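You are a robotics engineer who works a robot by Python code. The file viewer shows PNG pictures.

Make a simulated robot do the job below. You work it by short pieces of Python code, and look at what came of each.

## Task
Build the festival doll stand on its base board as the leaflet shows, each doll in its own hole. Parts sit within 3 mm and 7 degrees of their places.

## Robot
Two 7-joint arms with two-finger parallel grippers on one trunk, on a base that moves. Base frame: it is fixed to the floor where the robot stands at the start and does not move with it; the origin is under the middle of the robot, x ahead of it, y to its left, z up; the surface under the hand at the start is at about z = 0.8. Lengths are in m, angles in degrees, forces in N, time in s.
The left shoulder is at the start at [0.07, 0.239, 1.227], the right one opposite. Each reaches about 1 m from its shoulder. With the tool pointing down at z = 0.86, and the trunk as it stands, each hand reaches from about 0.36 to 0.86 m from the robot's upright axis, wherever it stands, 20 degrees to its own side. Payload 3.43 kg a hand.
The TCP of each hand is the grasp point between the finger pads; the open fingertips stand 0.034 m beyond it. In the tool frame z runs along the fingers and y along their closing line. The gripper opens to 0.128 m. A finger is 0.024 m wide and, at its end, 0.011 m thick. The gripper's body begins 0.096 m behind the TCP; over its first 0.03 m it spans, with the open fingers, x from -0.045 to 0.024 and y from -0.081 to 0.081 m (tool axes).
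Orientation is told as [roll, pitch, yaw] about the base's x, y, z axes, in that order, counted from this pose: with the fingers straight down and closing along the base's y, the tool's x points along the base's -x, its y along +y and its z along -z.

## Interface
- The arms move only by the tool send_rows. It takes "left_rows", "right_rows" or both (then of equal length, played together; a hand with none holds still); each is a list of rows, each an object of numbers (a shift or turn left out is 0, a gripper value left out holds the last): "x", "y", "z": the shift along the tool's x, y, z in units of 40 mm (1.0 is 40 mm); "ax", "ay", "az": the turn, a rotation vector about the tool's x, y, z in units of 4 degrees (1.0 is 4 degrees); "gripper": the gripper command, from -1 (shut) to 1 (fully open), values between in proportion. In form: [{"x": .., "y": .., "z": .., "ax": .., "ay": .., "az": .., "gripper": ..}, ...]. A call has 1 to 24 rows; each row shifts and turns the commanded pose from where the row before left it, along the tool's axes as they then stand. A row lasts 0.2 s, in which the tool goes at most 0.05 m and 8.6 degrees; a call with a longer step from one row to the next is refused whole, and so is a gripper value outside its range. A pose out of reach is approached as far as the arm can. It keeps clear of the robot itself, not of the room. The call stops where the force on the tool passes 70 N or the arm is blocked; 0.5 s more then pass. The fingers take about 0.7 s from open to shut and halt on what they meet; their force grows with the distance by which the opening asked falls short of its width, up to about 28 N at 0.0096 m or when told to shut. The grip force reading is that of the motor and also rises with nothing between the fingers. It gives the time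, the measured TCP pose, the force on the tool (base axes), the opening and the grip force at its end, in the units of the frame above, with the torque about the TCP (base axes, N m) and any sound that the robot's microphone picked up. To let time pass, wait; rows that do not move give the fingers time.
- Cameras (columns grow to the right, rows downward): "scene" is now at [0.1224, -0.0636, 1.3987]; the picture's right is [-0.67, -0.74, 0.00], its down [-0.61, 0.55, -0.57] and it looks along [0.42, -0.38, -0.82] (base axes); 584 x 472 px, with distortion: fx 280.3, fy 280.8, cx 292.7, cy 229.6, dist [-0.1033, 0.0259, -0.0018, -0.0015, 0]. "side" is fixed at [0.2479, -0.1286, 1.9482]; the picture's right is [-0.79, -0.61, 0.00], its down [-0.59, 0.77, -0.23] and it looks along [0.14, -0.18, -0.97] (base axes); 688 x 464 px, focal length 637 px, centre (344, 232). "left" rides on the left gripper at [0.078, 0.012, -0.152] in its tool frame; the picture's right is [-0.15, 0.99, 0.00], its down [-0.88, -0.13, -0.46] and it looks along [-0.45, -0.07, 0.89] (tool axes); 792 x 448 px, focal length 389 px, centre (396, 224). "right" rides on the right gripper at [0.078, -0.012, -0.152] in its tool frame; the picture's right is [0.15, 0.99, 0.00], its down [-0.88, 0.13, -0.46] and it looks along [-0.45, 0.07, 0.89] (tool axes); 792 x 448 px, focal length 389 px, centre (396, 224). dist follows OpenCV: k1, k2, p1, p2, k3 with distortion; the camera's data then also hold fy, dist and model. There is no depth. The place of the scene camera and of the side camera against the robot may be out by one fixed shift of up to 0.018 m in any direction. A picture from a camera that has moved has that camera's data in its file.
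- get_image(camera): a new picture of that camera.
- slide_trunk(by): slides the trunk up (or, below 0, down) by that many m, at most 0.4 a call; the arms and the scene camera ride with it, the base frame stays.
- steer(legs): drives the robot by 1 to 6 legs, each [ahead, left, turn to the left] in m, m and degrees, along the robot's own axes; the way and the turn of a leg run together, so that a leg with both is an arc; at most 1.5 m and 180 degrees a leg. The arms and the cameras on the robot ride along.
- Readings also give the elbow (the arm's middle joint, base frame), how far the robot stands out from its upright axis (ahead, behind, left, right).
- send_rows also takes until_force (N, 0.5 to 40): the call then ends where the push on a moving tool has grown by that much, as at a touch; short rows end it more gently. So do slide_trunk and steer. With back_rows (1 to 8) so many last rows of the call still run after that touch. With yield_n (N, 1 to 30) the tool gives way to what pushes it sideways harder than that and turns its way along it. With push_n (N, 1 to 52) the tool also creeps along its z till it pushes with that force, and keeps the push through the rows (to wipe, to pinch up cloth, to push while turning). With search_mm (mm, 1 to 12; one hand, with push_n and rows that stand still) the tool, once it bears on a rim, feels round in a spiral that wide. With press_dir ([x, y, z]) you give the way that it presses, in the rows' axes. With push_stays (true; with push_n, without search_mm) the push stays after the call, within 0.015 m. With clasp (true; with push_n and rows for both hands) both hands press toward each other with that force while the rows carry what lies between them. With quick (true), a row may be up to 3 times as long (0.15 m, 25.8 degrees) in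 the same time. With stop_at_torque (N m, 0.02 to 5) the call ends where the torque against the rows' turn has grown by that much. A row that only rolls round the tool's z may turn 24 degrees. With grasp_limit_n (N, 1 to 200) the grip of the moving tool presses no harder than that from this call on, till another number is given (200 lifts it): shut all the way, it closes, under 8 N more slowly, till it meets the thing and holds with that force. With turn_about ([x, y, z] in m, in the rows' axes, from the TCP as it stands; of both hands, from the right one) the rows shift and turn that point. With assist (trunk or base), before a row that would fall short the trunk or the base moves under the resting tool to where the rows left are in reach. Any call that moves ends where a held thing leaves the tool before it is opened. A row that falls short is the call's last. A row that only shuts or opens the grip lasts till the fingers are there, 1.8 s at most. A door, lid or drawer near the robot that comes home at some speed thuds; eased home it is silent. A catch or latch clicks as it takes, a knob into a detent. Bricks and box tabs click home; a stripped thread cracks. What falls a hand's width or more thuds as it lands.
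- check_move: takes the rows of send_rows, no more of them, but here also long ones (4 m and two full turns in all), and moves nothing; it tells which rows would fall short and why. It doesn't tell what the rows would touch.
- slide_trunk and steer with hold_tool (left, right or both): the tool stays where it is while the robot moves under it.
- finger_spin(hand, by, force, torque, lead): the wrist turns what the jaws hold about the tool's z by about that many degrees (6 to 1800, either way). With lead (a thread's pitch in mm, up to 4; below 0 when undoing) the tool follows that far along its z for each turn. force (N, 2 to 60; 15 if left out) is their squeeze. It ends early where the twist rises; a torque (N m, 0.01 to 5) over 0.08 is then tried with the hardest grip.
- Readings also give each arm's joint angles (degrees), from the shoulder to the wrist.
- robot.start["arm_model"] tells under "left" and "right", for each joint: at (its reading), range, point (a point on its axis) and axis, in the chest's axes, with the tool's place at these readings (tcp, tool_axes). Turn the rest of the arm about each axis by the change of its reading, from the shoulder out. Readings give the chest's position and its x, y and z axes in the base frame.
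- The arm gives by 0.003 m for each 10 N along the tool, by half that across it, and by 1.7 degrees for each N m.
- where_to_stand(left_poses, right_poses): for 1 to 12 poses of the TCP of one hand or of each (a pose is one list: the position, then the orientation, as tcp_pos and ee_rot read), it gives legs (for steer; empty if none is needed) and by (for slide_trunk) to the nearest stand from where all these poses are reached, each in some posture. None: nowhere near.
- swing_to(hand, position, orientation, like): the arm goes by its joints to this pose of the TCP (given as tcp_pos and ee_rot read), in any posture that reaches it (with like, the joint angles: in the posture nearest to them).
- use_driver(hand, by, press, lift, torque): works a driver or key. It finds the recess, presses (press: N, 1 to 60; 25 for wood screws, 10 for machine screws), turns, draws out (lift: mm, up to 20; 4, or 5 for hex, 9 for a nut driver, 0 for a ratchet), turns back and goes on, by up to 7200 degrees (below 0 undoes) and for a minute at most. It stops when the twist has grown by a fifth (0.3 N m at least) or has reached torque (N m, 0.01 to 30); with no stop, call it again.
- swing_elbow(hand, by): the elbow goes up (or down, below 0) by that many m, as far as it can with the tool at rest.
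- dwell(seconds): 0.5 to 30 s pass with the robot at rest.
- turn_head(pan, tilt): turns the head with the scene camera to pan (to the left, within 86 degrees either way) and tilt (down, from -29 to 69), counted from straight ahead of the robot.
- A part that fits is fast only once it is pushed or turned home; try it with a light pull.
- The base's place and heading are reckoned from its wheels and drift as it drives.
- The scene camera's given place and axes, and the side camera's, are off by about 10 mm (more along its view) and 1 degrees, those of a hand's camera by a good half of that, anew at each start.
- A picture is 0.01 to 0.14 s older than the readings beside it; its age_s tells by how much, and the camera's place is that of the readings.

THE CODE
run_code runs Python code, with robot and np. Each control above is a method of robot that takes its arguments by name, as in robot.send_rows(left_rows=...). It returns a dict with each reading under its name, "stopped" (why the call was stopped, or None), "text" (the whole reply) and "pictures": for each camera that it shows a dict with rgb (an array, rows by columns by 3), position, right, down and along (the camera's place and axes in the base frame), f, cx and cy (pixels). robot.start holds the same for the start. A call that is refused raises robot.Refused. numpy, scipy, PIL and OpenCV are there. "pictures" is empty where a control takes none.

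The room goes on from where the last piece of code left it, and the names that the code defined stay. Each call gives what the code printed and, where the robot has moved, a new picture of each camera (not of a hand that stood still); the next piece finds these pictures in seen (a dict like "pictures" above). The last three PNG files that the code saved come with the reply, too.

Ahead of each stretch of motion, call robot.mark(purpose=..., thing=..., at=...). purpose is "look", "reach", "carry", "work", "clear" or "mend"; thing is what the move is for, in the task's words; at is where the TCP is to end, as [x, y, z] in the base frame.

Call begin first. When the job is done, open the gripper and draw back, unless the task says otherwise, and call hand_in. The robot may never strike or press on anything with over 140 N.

Request:
begin()

```text
The code runs in /workdir/runs/start0.
time: 0.0
left_tcp_pos: [0.6265, -0.0232, 1.0412]
left_ee_rot: [0.0, 0.1, 0.0]
left_wrist_force: [-0.8, 0.5, 1.0]
left_torque: [-0.01, 0.01, 0.01]
left_finger_gap: 0.1282
left_finger_force: 0.1
left_joint angles: [89.3, 10.9, -80.8, 84.7, -91.6, 98.9, -106.4]
left_elbow: [0.4981, 0.2897, 1.2261]
right_tcp_pos: [0.3698, -0.5059, 1.144]
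right_ee_rot: [0.0, 0.1, 0.1]
right_wrist_force: [0.5, 0.4, -0.4]
right_torque: [-0.02, -0.02, 0.01]
right_finger_gap: 0.1282
right_finger_force: 0.1
right_joint angles: [54.6, 87.8, -25.2, 123.7, -73.9, 114.8, -141.2]
right_elbow: [0.1136, -0.6673, 1.2324]
trunk travel left (down, up): [-0.707, 0.233]
robot x, y, heading: [-0.0004, -0.0008, -0.0]
stands out: [0.675, 0.299, 0.358, 0.744]
chest position: [0.004, -0.0029, 1.228]
chest axes: [[1.0, 0.0, -0.0035], [0.0, 1.0, 0.002], [0.0035, -0.002, 1.0]]
head pan, tilt: [-42.0, 55.2]
at 0 s; pictures: scene, right, left, side
```

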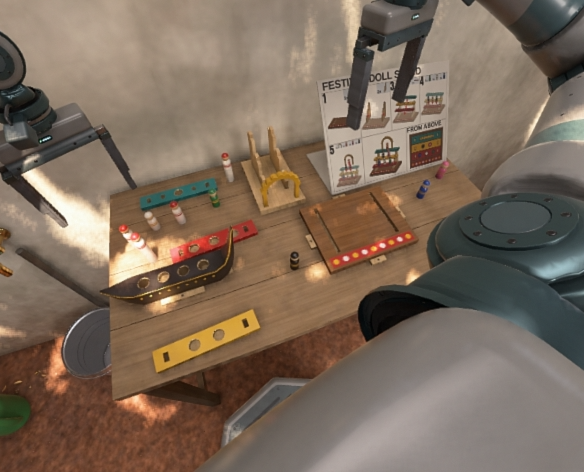

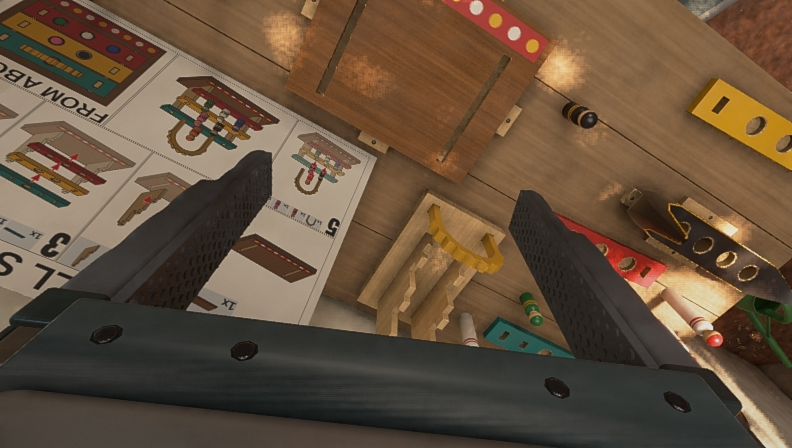

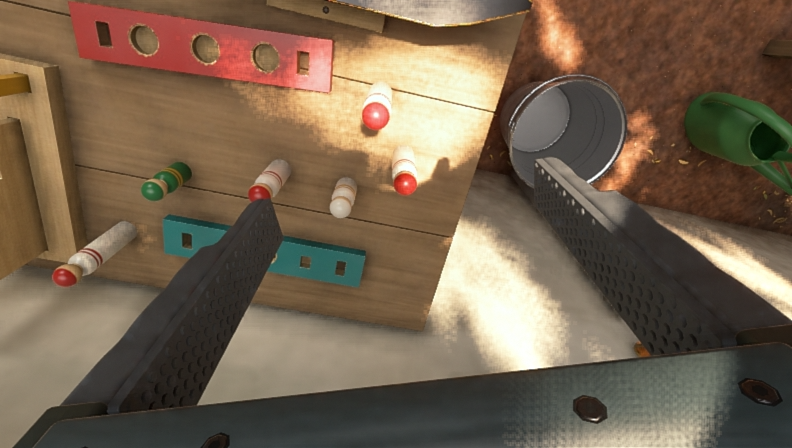

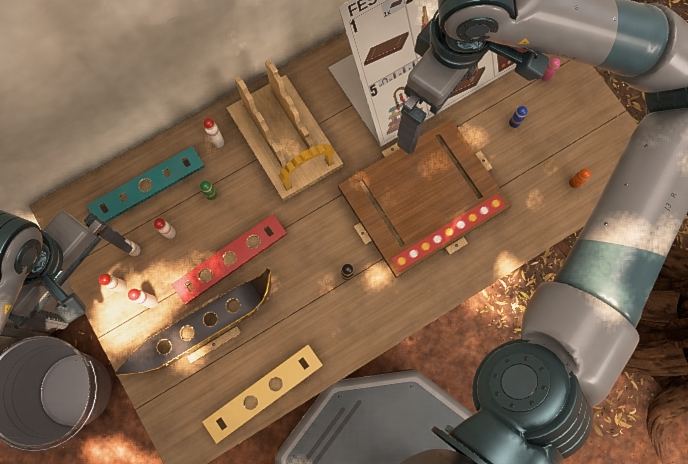

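```python
from PIL import Image
import cv2, os
print(robot.start.keys())
P=robot.start['pictures']
for k,v in P.items():
    print(k,{a:(b if a!='rgb' else b.shape) for a,b in v.items()})
print(robot.start['arm_model'])
def crop(p,box,s,name):
    im=Image.fromarray(p['rgb']).crop(box)
    im=im.resize((int(im.width*s),int(im.height*s)),Image.LANCZOS); im.save(name); return im
crop(P['scene'],(300,50,470,210),7,'a.png')
Image.fromarray(P['right']['rgb'][:340,:420]).rotate(180).resize((1260,1020),Image.LANCZOS).save('b.png')
print(os.getcwd(), os.listdir('.'))
```

```text
dict_keys(['stopped', 'text', 'time', 'left_tcp_pos', 'left_ee_rot', 'left_wrist_force', 'left_torque', 'left_finger_gap', 'left_finger_force', 'left_joint angles', 'left_elbow', 'right_tcp_pos', 'right_ee_rot', 'right_wrist_force', 'right_torque', 'right_finger_gap', 'right_finger_force', 'right_joint angles', 'right_elbow', 'trunk travel left (down, up)', 'robot x, y, heading', 'stands out', 'chest position', 'chest axes', 'head pan, tilt', 'pictures', 'arm_model'])
scene {'position': array([ 0.1224, -0.0636,  1.3987]), 'right': array([-0.6693, -0.743 ,  0.0008]), 'down': array([-0.6122,  0.5509, -0.5672]), 'along': array([ 0.421 , -0.3801, -0.8236]), 'f': 280.3, 'cx': 292.7, 'cy': 229.6, 'fy': 280.8, 'dist': array([-0.1033,  0.0259, -0.0018, -0.0015,  0.    ]), 'model': 'radial', 'age_s': 0.052, 'rgb': (472, 584, 3)}
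right {'position': array([ 0.2935, -0.5172,  1.2965]), 'right': array([-0.1452,  0.9894,  0.001 ]), 'down': array([0.8809, 0.1288, 0.4554]), 'along': array([ 0.4504,  0.067 , -0.8903]), 'f': 389.3, 'cx': 396.0, 'cy': 224.0, 'age_s': 0.021, 'rgb': (448, 792, 3)}
left {'position': array([ 0.5499, -0.0113,  1.1939]), 'right': array([0.1464, 0.9892, 0.0015]), 'down': array([ 0.8807, -0.1311,  0.4552]), 'along': array([ 0.4505, -0.0653, -0.8904]), 'f': 389.3, 'cx': 396.0, 'cy': 224.0, 'age_s': 0.039, 'rgb': (448, 792, 3)}
side {'position': array([ 0.2479, -0.1286,  1.9482]), 'right': array([-0.7916, -0.6111,  0.    ]), 'down': array([-0.5944,  0.7699, -0.2323]), 'along': array([ 0.142 , -0.1839, -0.9726]), 'f': 637.4, 'cx': 344.0, 'cy': 232.0, 'age_s': 0.039, 'rgb': (464, 688, 3)}
{'left': {'at': [89.32, 10.92, -80.81, 84.67, -91.64, 98.86, -106.43], 'range': [[-66.0, 170.0], [-23.0, 147.0], [-147.0, 147.0], [2.0, 144.0], [-164.0, 164.0], [-115.0, 115.0], [-172.0, 172.0]], 'point': [[0.0657, 0.1658, 0.0003], [0.0657, 0.2419, 0.0001], [0.1919, 0.2663, -0.001], [0.4925, 0.2914, 0.0017], [0.5539, 0.1985, 0.018], [0.6176, -0.0183, 0.0543], [0.618, -0.0185, -0.0007]], 'axis': [[0.0, -1.0, 0.002], [0.0083, 0.002, 1.0], [-0.9819, -0.1894, 0.0085], [0.022, -0.1588, -0.9871], [-0.2787, 0.9472, -0.1586], [0.9591, 0.283, 0.0049], [-0.006, 0.0031, 1.0]], 'slides': [False, False, False, False, False, False, False], 'tcp': [0.6191, -0.019, -0.1817], 'tool_axes': [[-1.0, -0.0001, -0.006], [-0.0001, 1.0, -0.0031], [0.006, -0.0031, -1.0]]}, 'right': {'at': [54.61, 87.79, -25.22, 123.75, -73.89, 114.81, -141.23], 'range': [[-66.0, 170.0], [-23.0, 147.0], [-147.0, 147.0], [2.0, 144.0], [-164.0, 164.0], [-115.0, 115.0], [-172.0, 172.0]], 'point': [[0.0657, -0.1608, 0.0009], [0.0657, -0.237, 0.0011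], [0.0698, -0.3654, -0.0015], [0.1076, -0.6645, 0.0085], [0.2002, -0.6299, 0.0624], [0.3616, -0.4995, 0.159], [0.3619, -0.4997, 0.104]], 'axis': [[0.0, -1.0, 0.002], [-0.5763, -0.0017, -0.8173], [0.0315, -0.9993, -0.0202], [-0.4933, -0.0332, 0.8692], [0.7053, 0.5697, 0.422], [-0.626, 0.7798, -0.0063], [0.006, -0.0033, -1.0]], 'slides': [False, False, False, False, False, False, False], 'tcp': [0.363, -0.5003, -0.077], 'tool_axes': [[-1.0, 0.0001, -0.006], [0.0001, 1.0, -0.0033], [0.006, -0.0033, -1.0]]}}
/workdir/runs/start0 ['now.json', '.link', '.new', 'a.png', '.mark', '.shown', 'printed.txt', 'pics', 'b.png']
at 0 s; pictures: a.png, b.png
```

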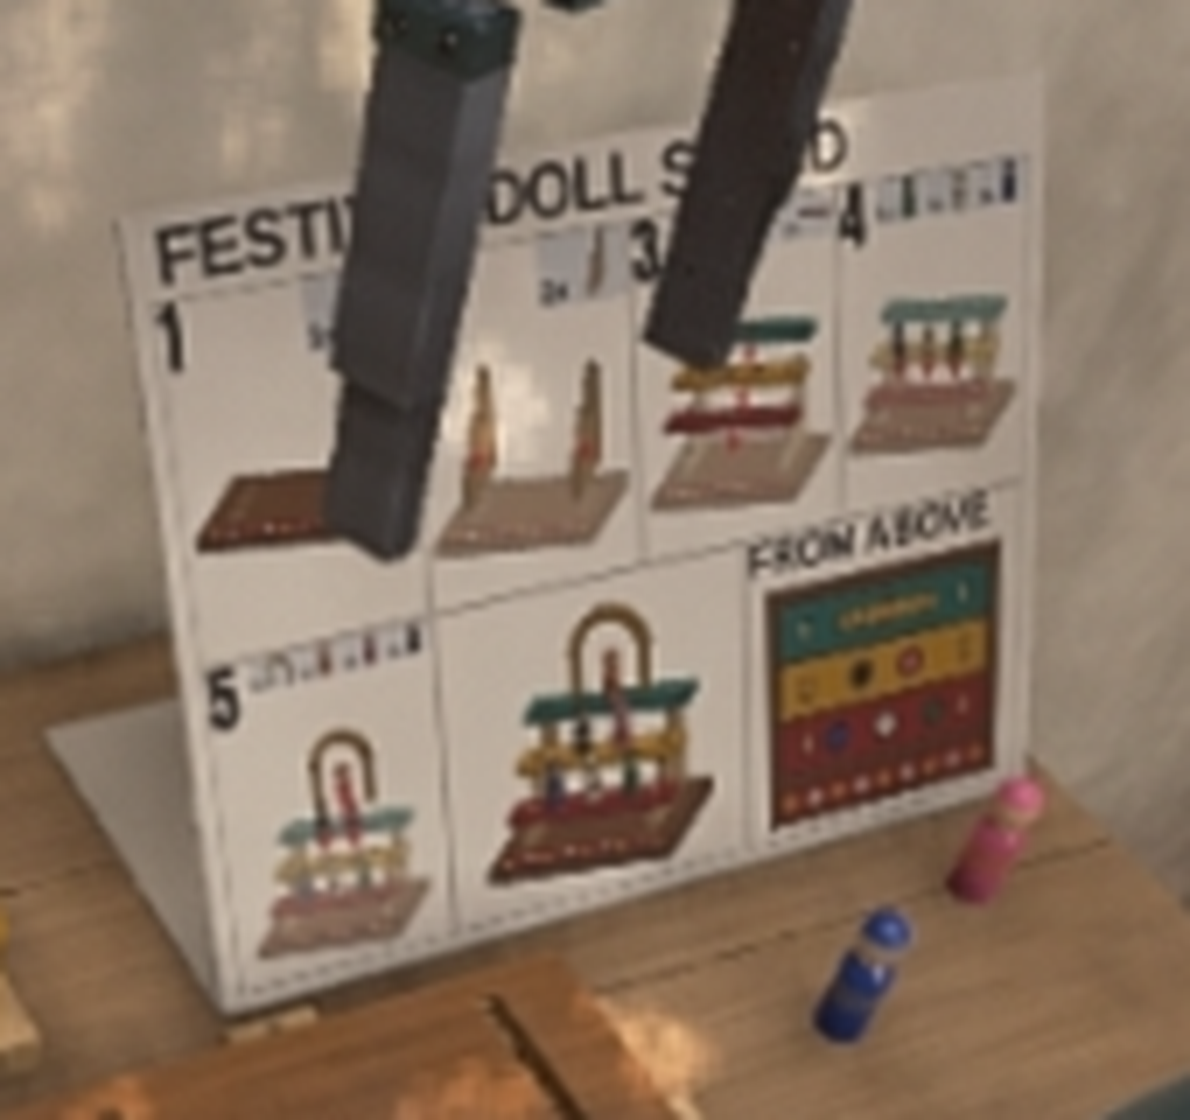

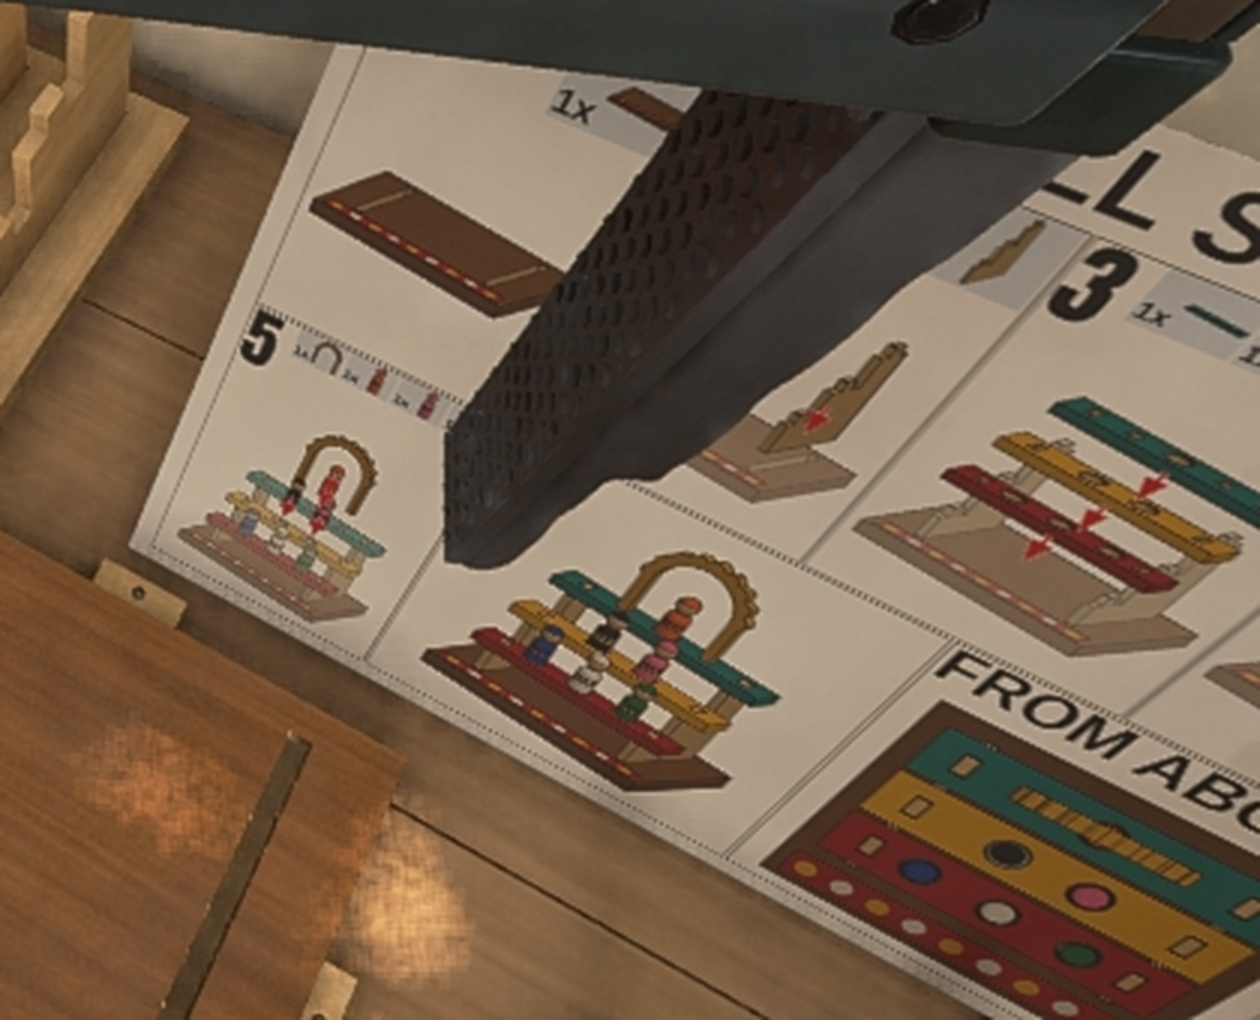

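```python
from scipy.spatial.transform import Rotation as Rot
def camR(p): return np.array([p['right'],p['down'],p['along']],float)
def K(p): return np.array([[p['f'],0,p['cx']],[0,p.get('fy',p['f']),p['cy']],[0,0,1.]])
def proj(p,X):
    X=np.atleast_2d(np.array(X,float)); Xc=(X-p['position'])@camR(p).T
    x=Xc[:,0]/Xc[:,2]; y=Xc[:,1]/Xc[:,2]
    if p.get('dist') is not None:
        k1,k2,p1,p2,k3=p['dist']; r2=x*x+y*y; g=1+k1*r2+k2*r2**2+k3*r2**3
        x,y=x*g+2*p1*x*y+p2*(r2+2*x*x), y*g+p1*(r2+2*y*y)+2*p2*x*y
    return np.stack([p['f']*x+p['cx'],p.get('fy',p['f'])*y+p['cy']],1)
def ray(p,uv):
    uv=np.array(uv,float).reshape(-1,1,2)
    d=np.array(p['dist'],float) if p.get('dist') is not None else np.zeros(5)
    n=cv2.undistortPointsIter(uv,K(p),d,None,None,(cv2.TERM_CRITERIA_COUNT|cv2.TERM_CRITERIA_EPS,50,1e-9)).reshape(-1,2)
    r=np.c_[n,np.ones(len(n))]@camR(p); return r/np.linalg.norm(r,axis=1,keepdims=True)
def onz(p,uv,z):
    r=ray(p,uv); t=(z-p['position'][2])/r[:,2]; return p['position']+r*t[:,None]
def tri(obs):
    A=np.zeros((3,3));b=np.zeros(3)
    for p,uv in obs:
        r=ray(p,uv)[0]; M=np.eye(3)-np.outer(r,r); A+=M; b+=M@p['position']
    X=np.linalg.solve(A,b); return X,[np.round(proj(p,X)[0]-np.array(uv),1) for p,uv in obs]
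P0=P
crop(P['side'],(200,40,540,300),4,'a.png')
crop(P['side'],(60,100,400,460),3.5,'b.png')
crop(P['scene'],(90,110,330,390),5,'c.png')
```

```text
at 0 s; pictures: a.png, b.png, c.png
```

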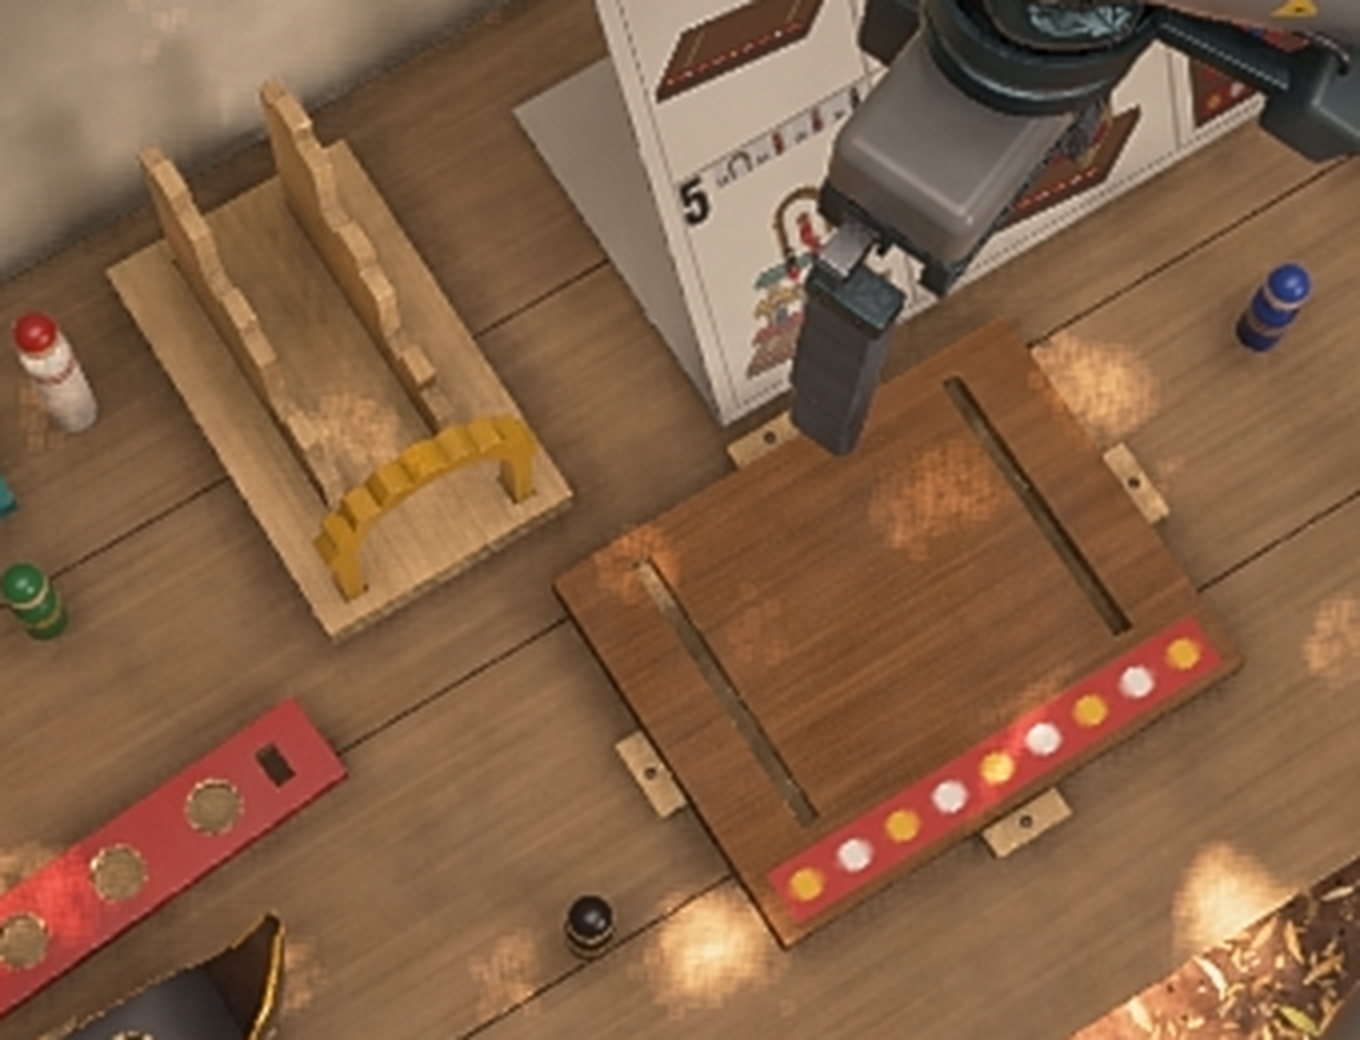

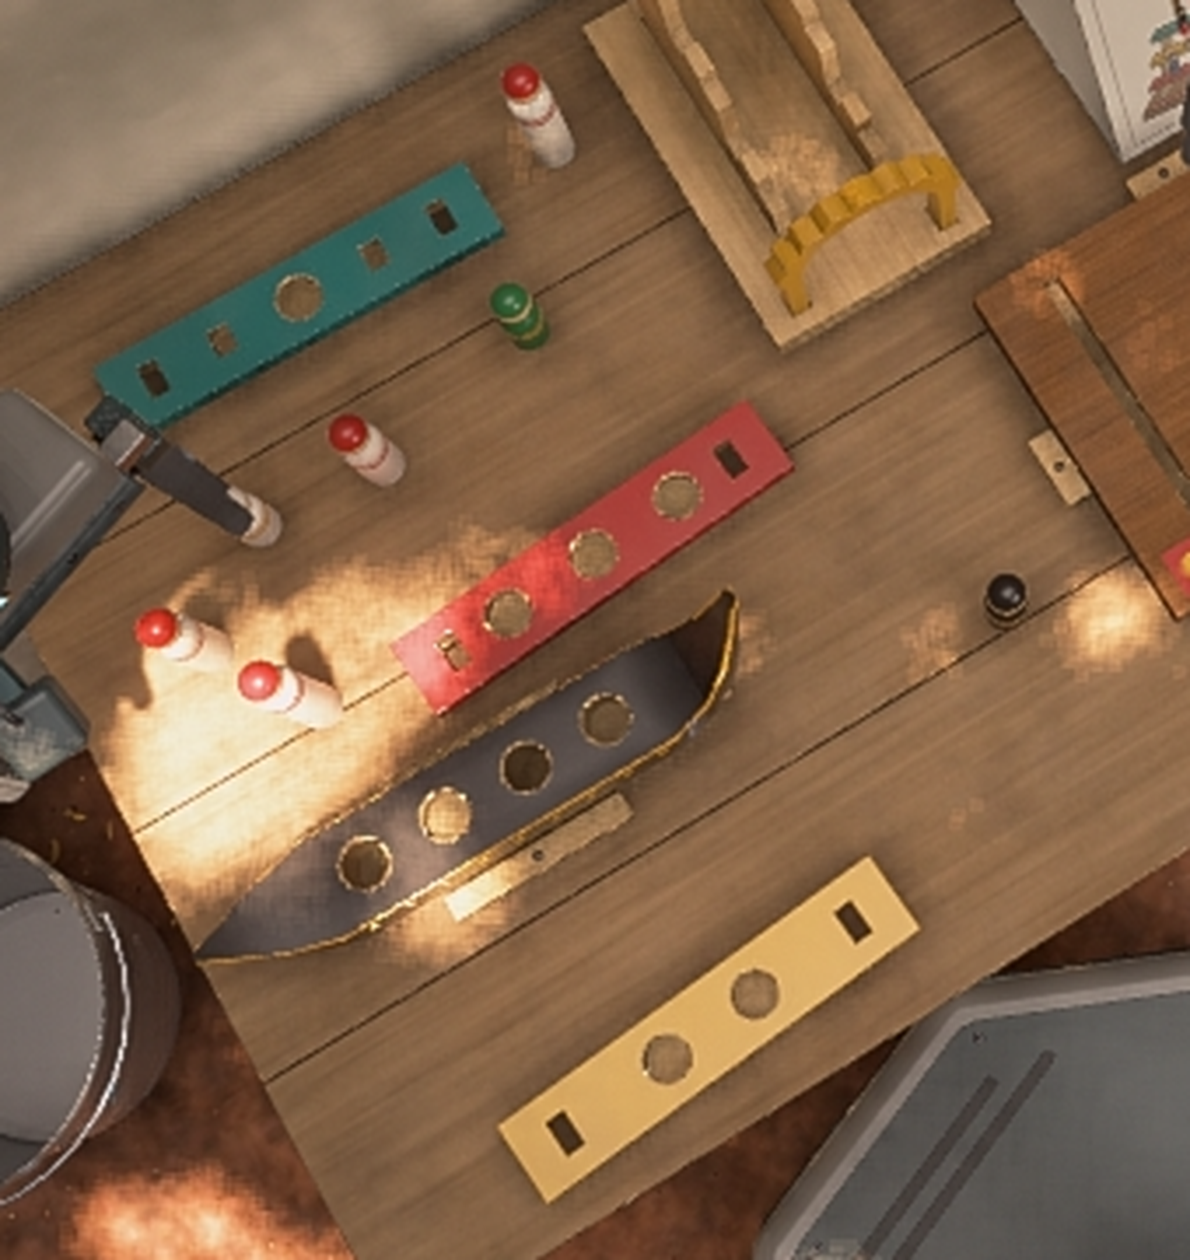

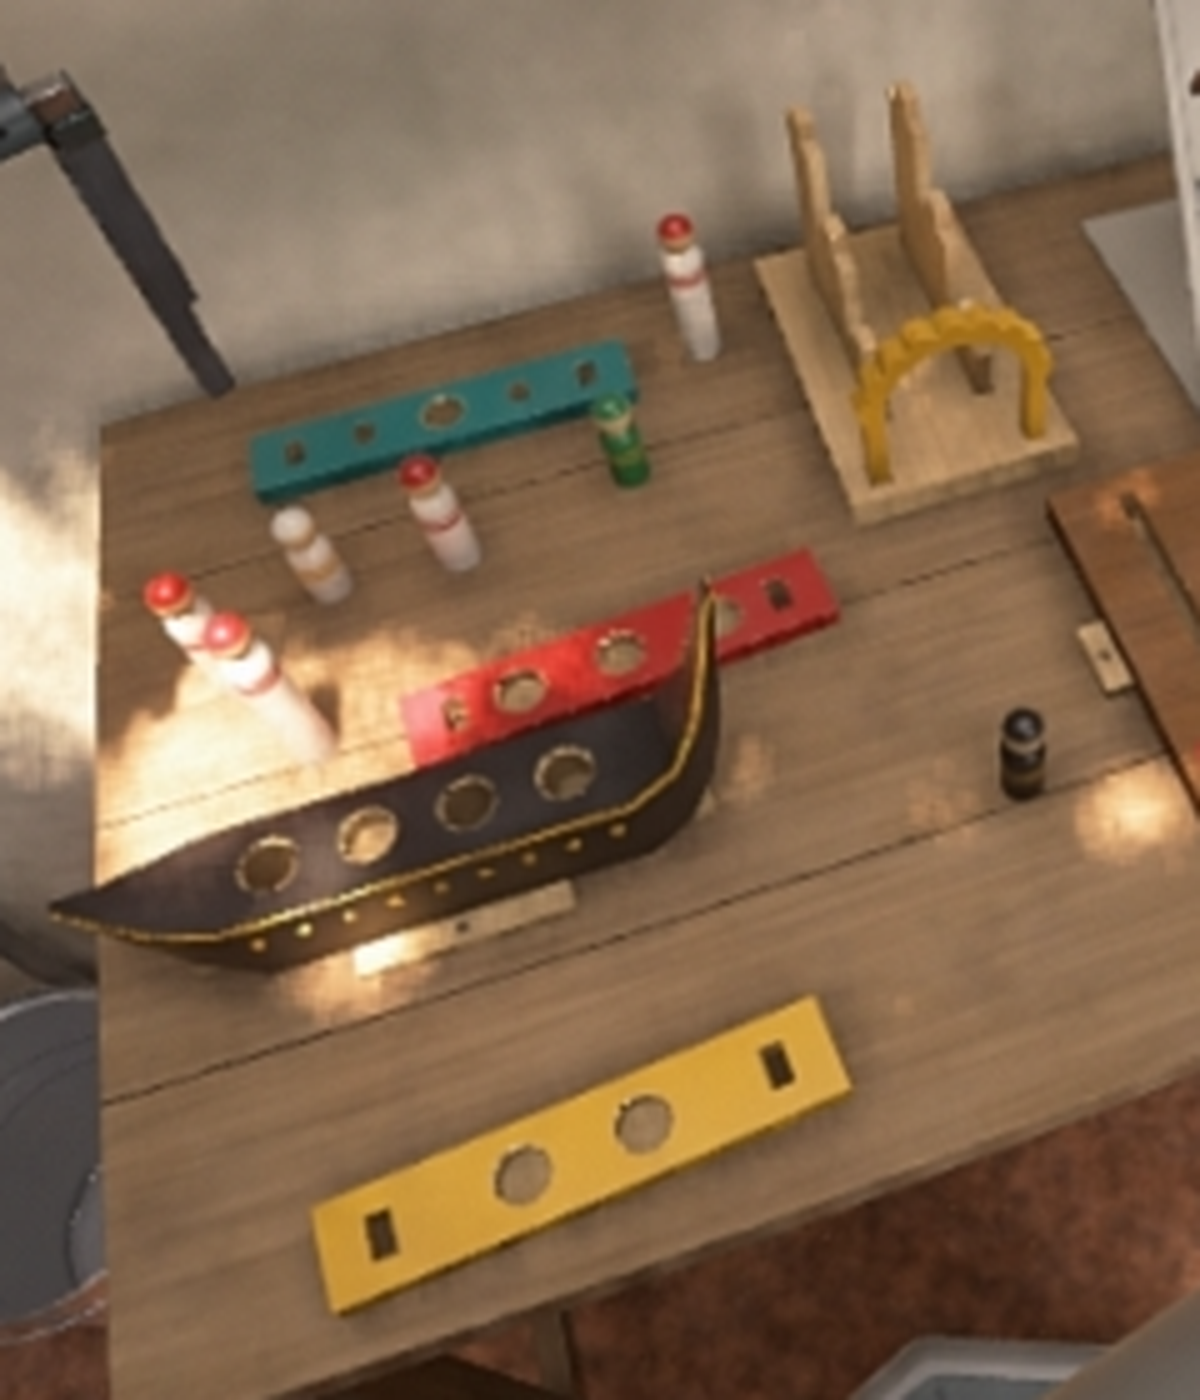

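```python
from PIL import ImageDraw
def ortho(p,z,c,half,res,ang=0,grid=None):
    # plan view: up = direction ang (deg), right = ang-90
    a=np.radians(ang); up=np.array([np.cos(a),np.sin(a)]); rt=np.array([np.sin(a),-np.cos(a)])
    hw,hh=half if hasattr(half,'__len__') else (half,half)
    W=int(2*hw/res);H=int(2*hh/res)
    u,v=np.meshgrid((np.arange(W)-W/2+.5)*res,-(np.arange(H)-H/2+.5)*res)
    XY=np.array(c)[:2]+u[...,None]*rt+v[...,None]*up
    uv=proj(p,np.c_[XY.reshape(-1,2),np.full(W*H,z)]).reshape(H,W,2).astype(np.float32)
    im=cv2.remap(p['rgb'],uv[...,0],uv[...,1],cv2.INTER_CUBIC)
    return im
S,D,L,R=P['scene'],P['side'],P['left'],P['right']
def sd(x,y,box=(60,100),s=3.5): return (box[0]+(x+.5)/s-.5,box[1]+(y+.5)/s-.5)
def sc(x,y): return sd(x,y,(90,110),5)
pts={'yel hole L':[(D,sd(667,1059)),(S,sc(523,1175))],
'yel hole R':[(D,sd(755,994)),(S,sc(643,1124))],
'red mid':[(D,sd(593,553)),(S,sc(620,652)),(L,(205,49))],
'red L':[(D,sd(508,613)),(S,sc(520,690)),(L,(265,58))],
'teal slot R':[(D,sd(441,217)),(S,sc(586,373)),(L,(187,241))],
'teal slot L':[(D,sd(153,379)),(S,sc(294,453)),(L,(340,268))],
'green top':[(D,sd(511,302)),(S,sc(613,412)),(L,(152,189))],
'black top':[(D,sd(1005,594)),(S,sc(1024,727)),(R,(588,119))],
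'screwL':[(D,sd(1060,466)),(S,sc(1104,655)),(R,(509,121))],
}
for k,o in pts.items():
    X,e=tri(o); print(k,X.round(4),e)
im=ortho(D,0.8,(0.35,-0.35),(0.7,0.55),0.001,0)
I=Image.fromarray(im); d=ImageDraw.Draw(I)
for x in np.arange(-0.2,0.91,0.1):
    v=(0.35+0.55-x)/0.001; d.line([(0,v),(1400,v)],fill=(0,255,255),width=1); d.text((2,v),'x%.1f'%x)
for y in np.arange(-1.0,0.31,0.1):
    u=(-0.35+0.7-y)/0.001; d.line([(u,0),(u,1100)],fill=(0,255,255),width=1); d.text((u,2),'y%.1f'%y)
I.save('a.png')
```

```text
yel hole L [0.3615 0.0034 0.7696] [array([-1.7,  2.2]), array([ 1.9, -1.5])]
yel hole R [ 0.3476 -0.0487  0.7614] [array([-1.9,  1.9]), array([ 1.9, -1.2])]
red mid [ 0.545  -0.1773  0.8041] [array([2.4, 2.7]), array([ 1.2, -4.2]), array([ 9.9, -0.1])]
red L [ 0.5605 -0.1266  0.8014] [array([2.5, 2.3]), array([ 1.4, -3.9]), array([9.3, 0.1])]
teal slot R [ 0.732  -0.2707  0.8003] [array([2.4, 1.7]), array([ 0.6, -4.2]), array([ 9.3, -3.9])]
teal slot L [ 0.8027 -0.1089  0.7879] [array([1.7, 0.2]), array([ 1.2, -3. ]), array([ 7.4, -3.1])]
green top [ 0.6532 -0.2518  0.8441] [array([2.7, 2.3]), array([ 0.7, -4.7]), array([11.4, -3.2])]
black top [ 0.3597 -0.283   0.8345] [array([0.5, 4.2]), array([-0.1, -2.1]), array([-3.1,  1.1])]
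screwL [ 0.3832 -0.3605  0.7887] [array([0.1, 4.8]), array([-0.1, -2.2]), array([-3.5,  0.8])]
at 0 s; pictures: a.png
```

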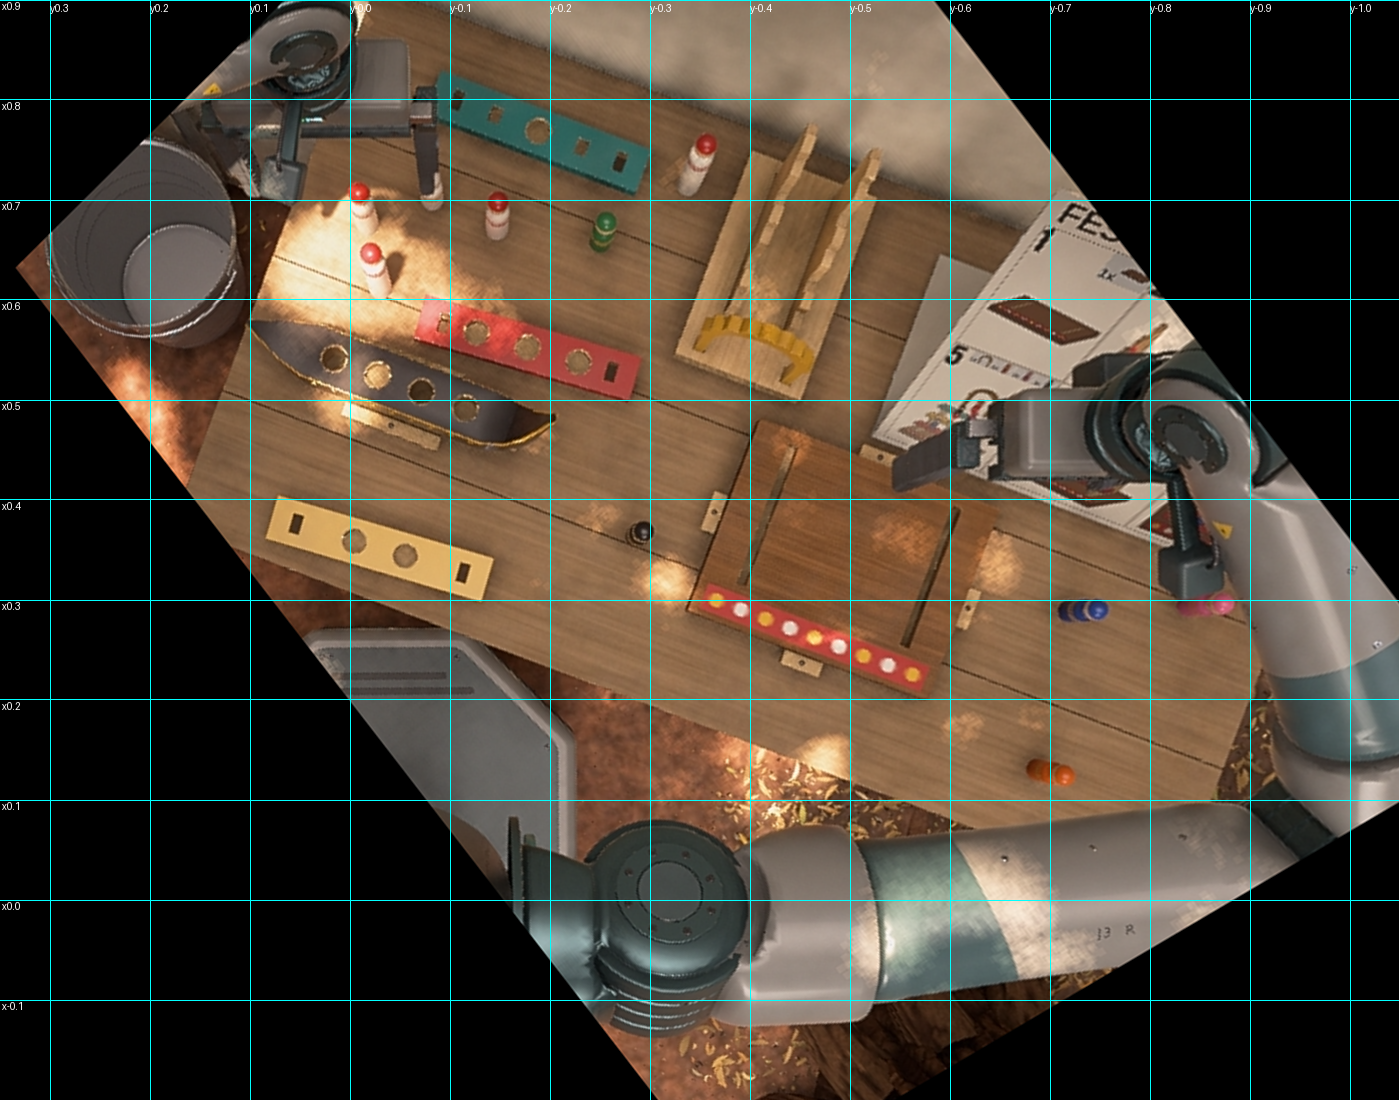

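```python
R0=np.diag([-1.,1,-1])
def toolR(e): return Rot.from_euler('xyz',e,degrees=True).as_matrix()@R0
def eul(Rm): return Rot.from_matrix(Rm@R0.T).as_euler('xyz',degrees=True)
st=robot.start
print(st['right_tcp_pos'],st['right_ee_rot'])
for h in ['right','left']:
    Rt=toolR(st[h+'_ee_rot']); t=np.array(st[h+'_tcp_pos']); p=P[h]
    print(h,Rt.T@(p['position']-t), camR(p)@Rt)
    g=st[h+'_finger_gap']/2
    for sx in (-1,1):
        for sy in (-1,1):
            print(sx,sy,proj(p,t+Rt@np.array([sx*.012,sy*g,.034])).round(1))
def zoom(p,box,s,name=None,pts=None,step=10,gain=1.0,gamma=1.0,lines=None):
    x0,y0,x1,y1=box
    M=np.array([[s,0,-(x0-.5)*s-.5],[0,s,-(y0-.5)*s-.5]],float)
    a=cv2.warpAffine(p['rgb'],M,(int((x1-x0)*s),int((y1-y0)*s)),flags=cv2.INTER_CUBIC)
    a=(np.clip((a/255.*gain),0,1)**gamma*255).astype(np.uint8)
    I=Image.fromarray(a); d=ImageDraw.Draw(I)
    f=lambda u,v:((u-x0+.5)*s-.5,(v-y0+.5)*s-.5)
    for x in range((x0+step-1)//step*step,x1,step):
        u=f(x,0)[0]; d.line([(u,0),(u,8)],fill=(0,255,255)); d.text((u+2,8),str(x),fill=(0,255,255))
    for y in range((y0+step-1)//step*step,y1,step):
        v=f(0,y)[1]; d.line([(0,v),(8,v)],fill=(0,255,255)); d.text((10,v-5),str(y),fill=(0,255,255))
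    if pts is not None:
        for u,v in pts:
            u,v=f(u,v); d.ellipse([u-2,v-2,u+2,v+2],outline=(0,255,0))
    if lines is not None:
        for ln in lines:
            d.line([f(u,v) for u,v in ln],fill=(0,255,0),width=1)
    if name: I.save(name)
    return I
zoom(R,(200,130,320,250),8,'a.png',gamma=.6)
zoom(R,(480,160,600,280),8,'b.png',gamma=.6)
zoom(R,(340,160,540,360),6,'c.png',gamma=.8)
```

```text
[0.3698, -0.5059, 1.144] [0.0, 0.1, 0.1]
right [ 0.07658565 -0.01116681 -0.15236656] [[ 1.43474478e-01  9.89651915e-01 -7.49591066e-04]
 [-8.80327292e-01  1.27262344e-01 -4.56937156e-01]
 [-4.52069431e-01  6.62138021e-02  8.89512345e-01]]
-1 -1 [[270.5 197.2]]
-1 1 [[509.8 228.4]]
1 -1 [[270.4 152.8]]
1 1 [[522.7 187.5]]
left [ 0.07686639  0.0119     -0.15256608] [[-0.14639716  0.9892     -0.00175551]
 [-0.87990419 -0.1311     -0.45673642]
 [-0.45205335 -0.0653      0.88961237]]
-1 -1 [[280.7 229.4]]
-1 1 [[519.5 197.4]]
1 -1 [[267.7 188.7]]
1 1 [[519.4 153. ]]
at 0 s; pictures: a.png, b.png, c.png
```

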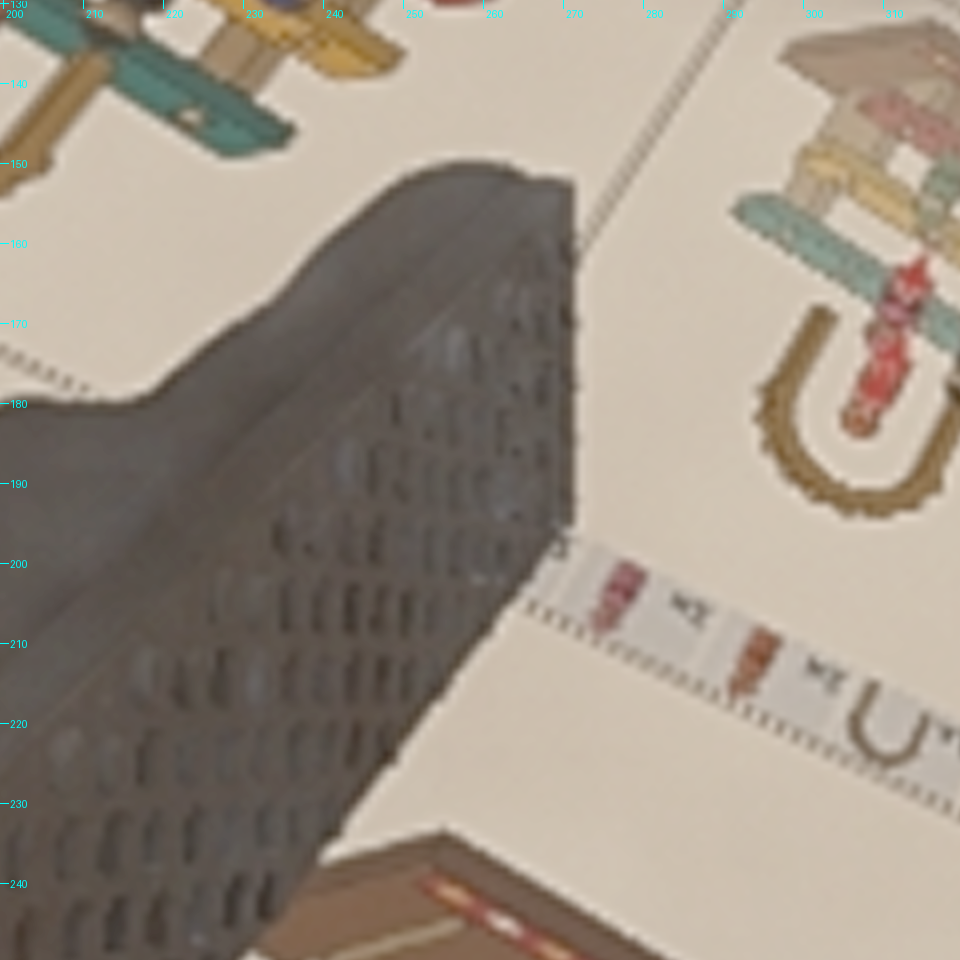

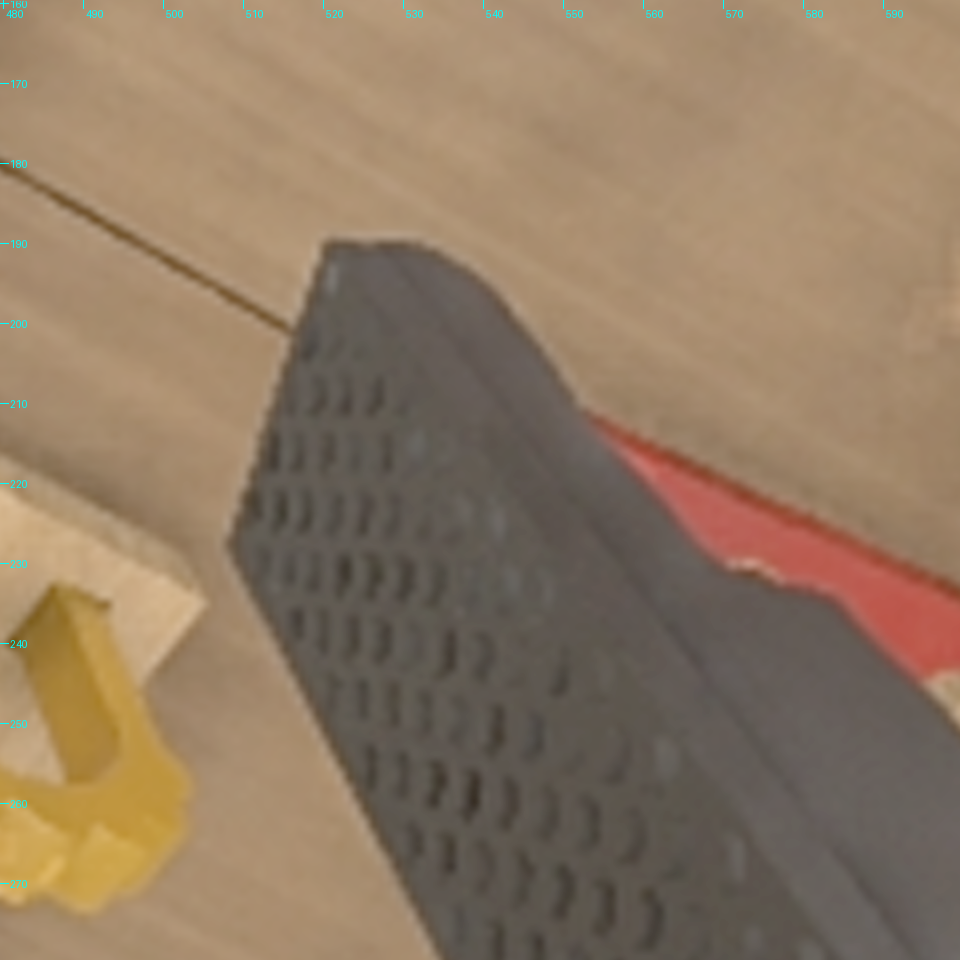

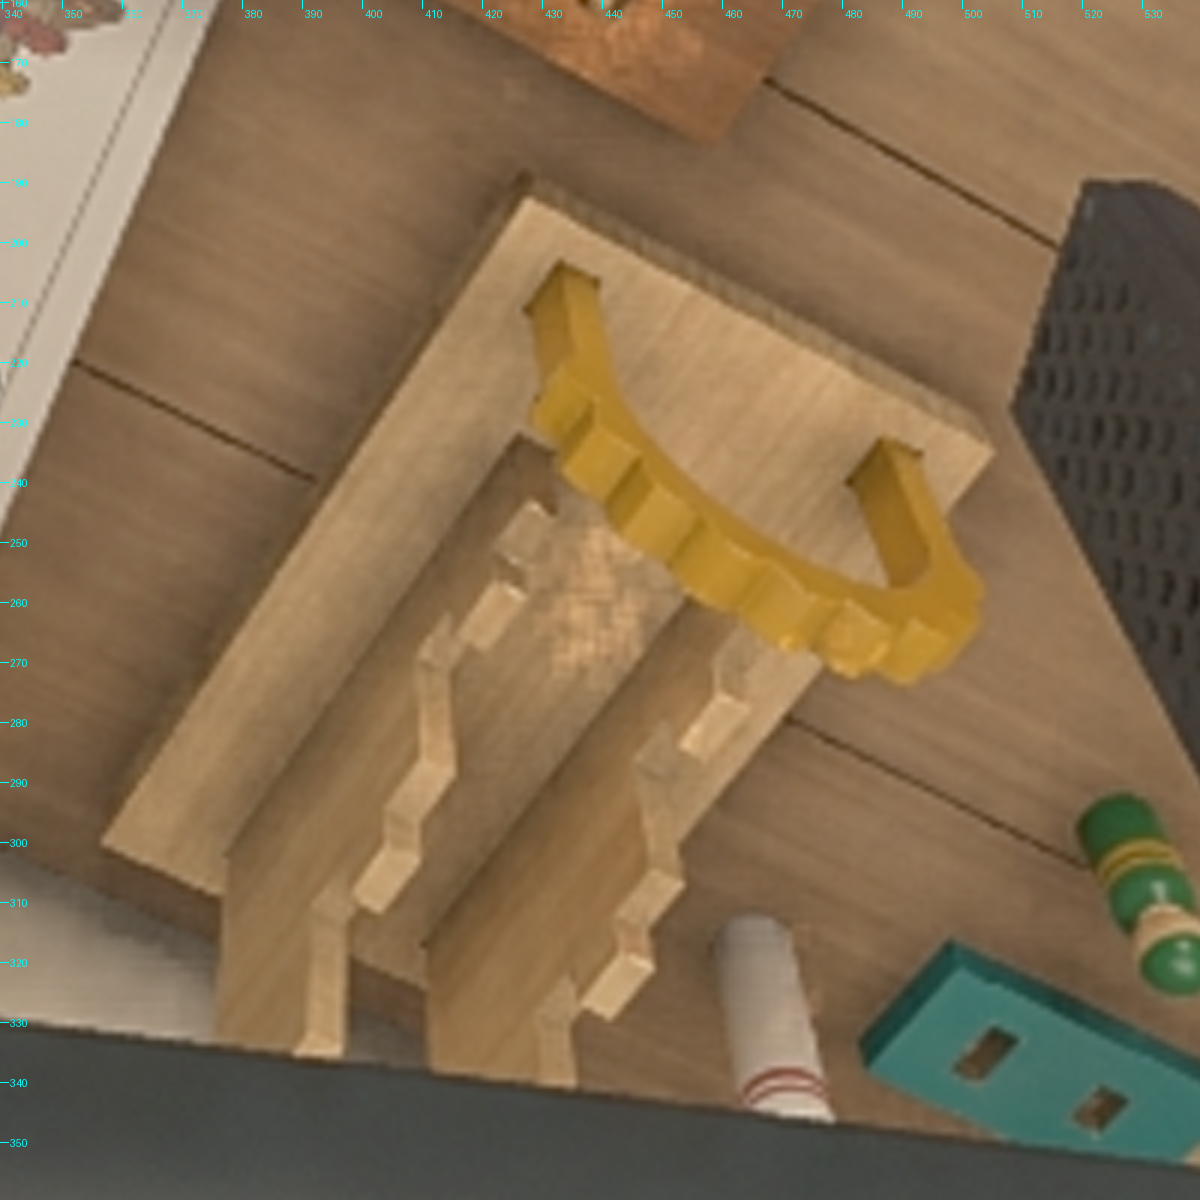

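```python
zoom(R,(280,0,620,200),4,'a.png',gamma=.8,step=20)
zoom(D,(330,110,530,290),6,'b.png',gamma=.8)
zoom(S,(230,115,430,285),6,'c.png',gamma=.8)
```

```text
at 0 s; pictures: a.png, b.png, c.png
```

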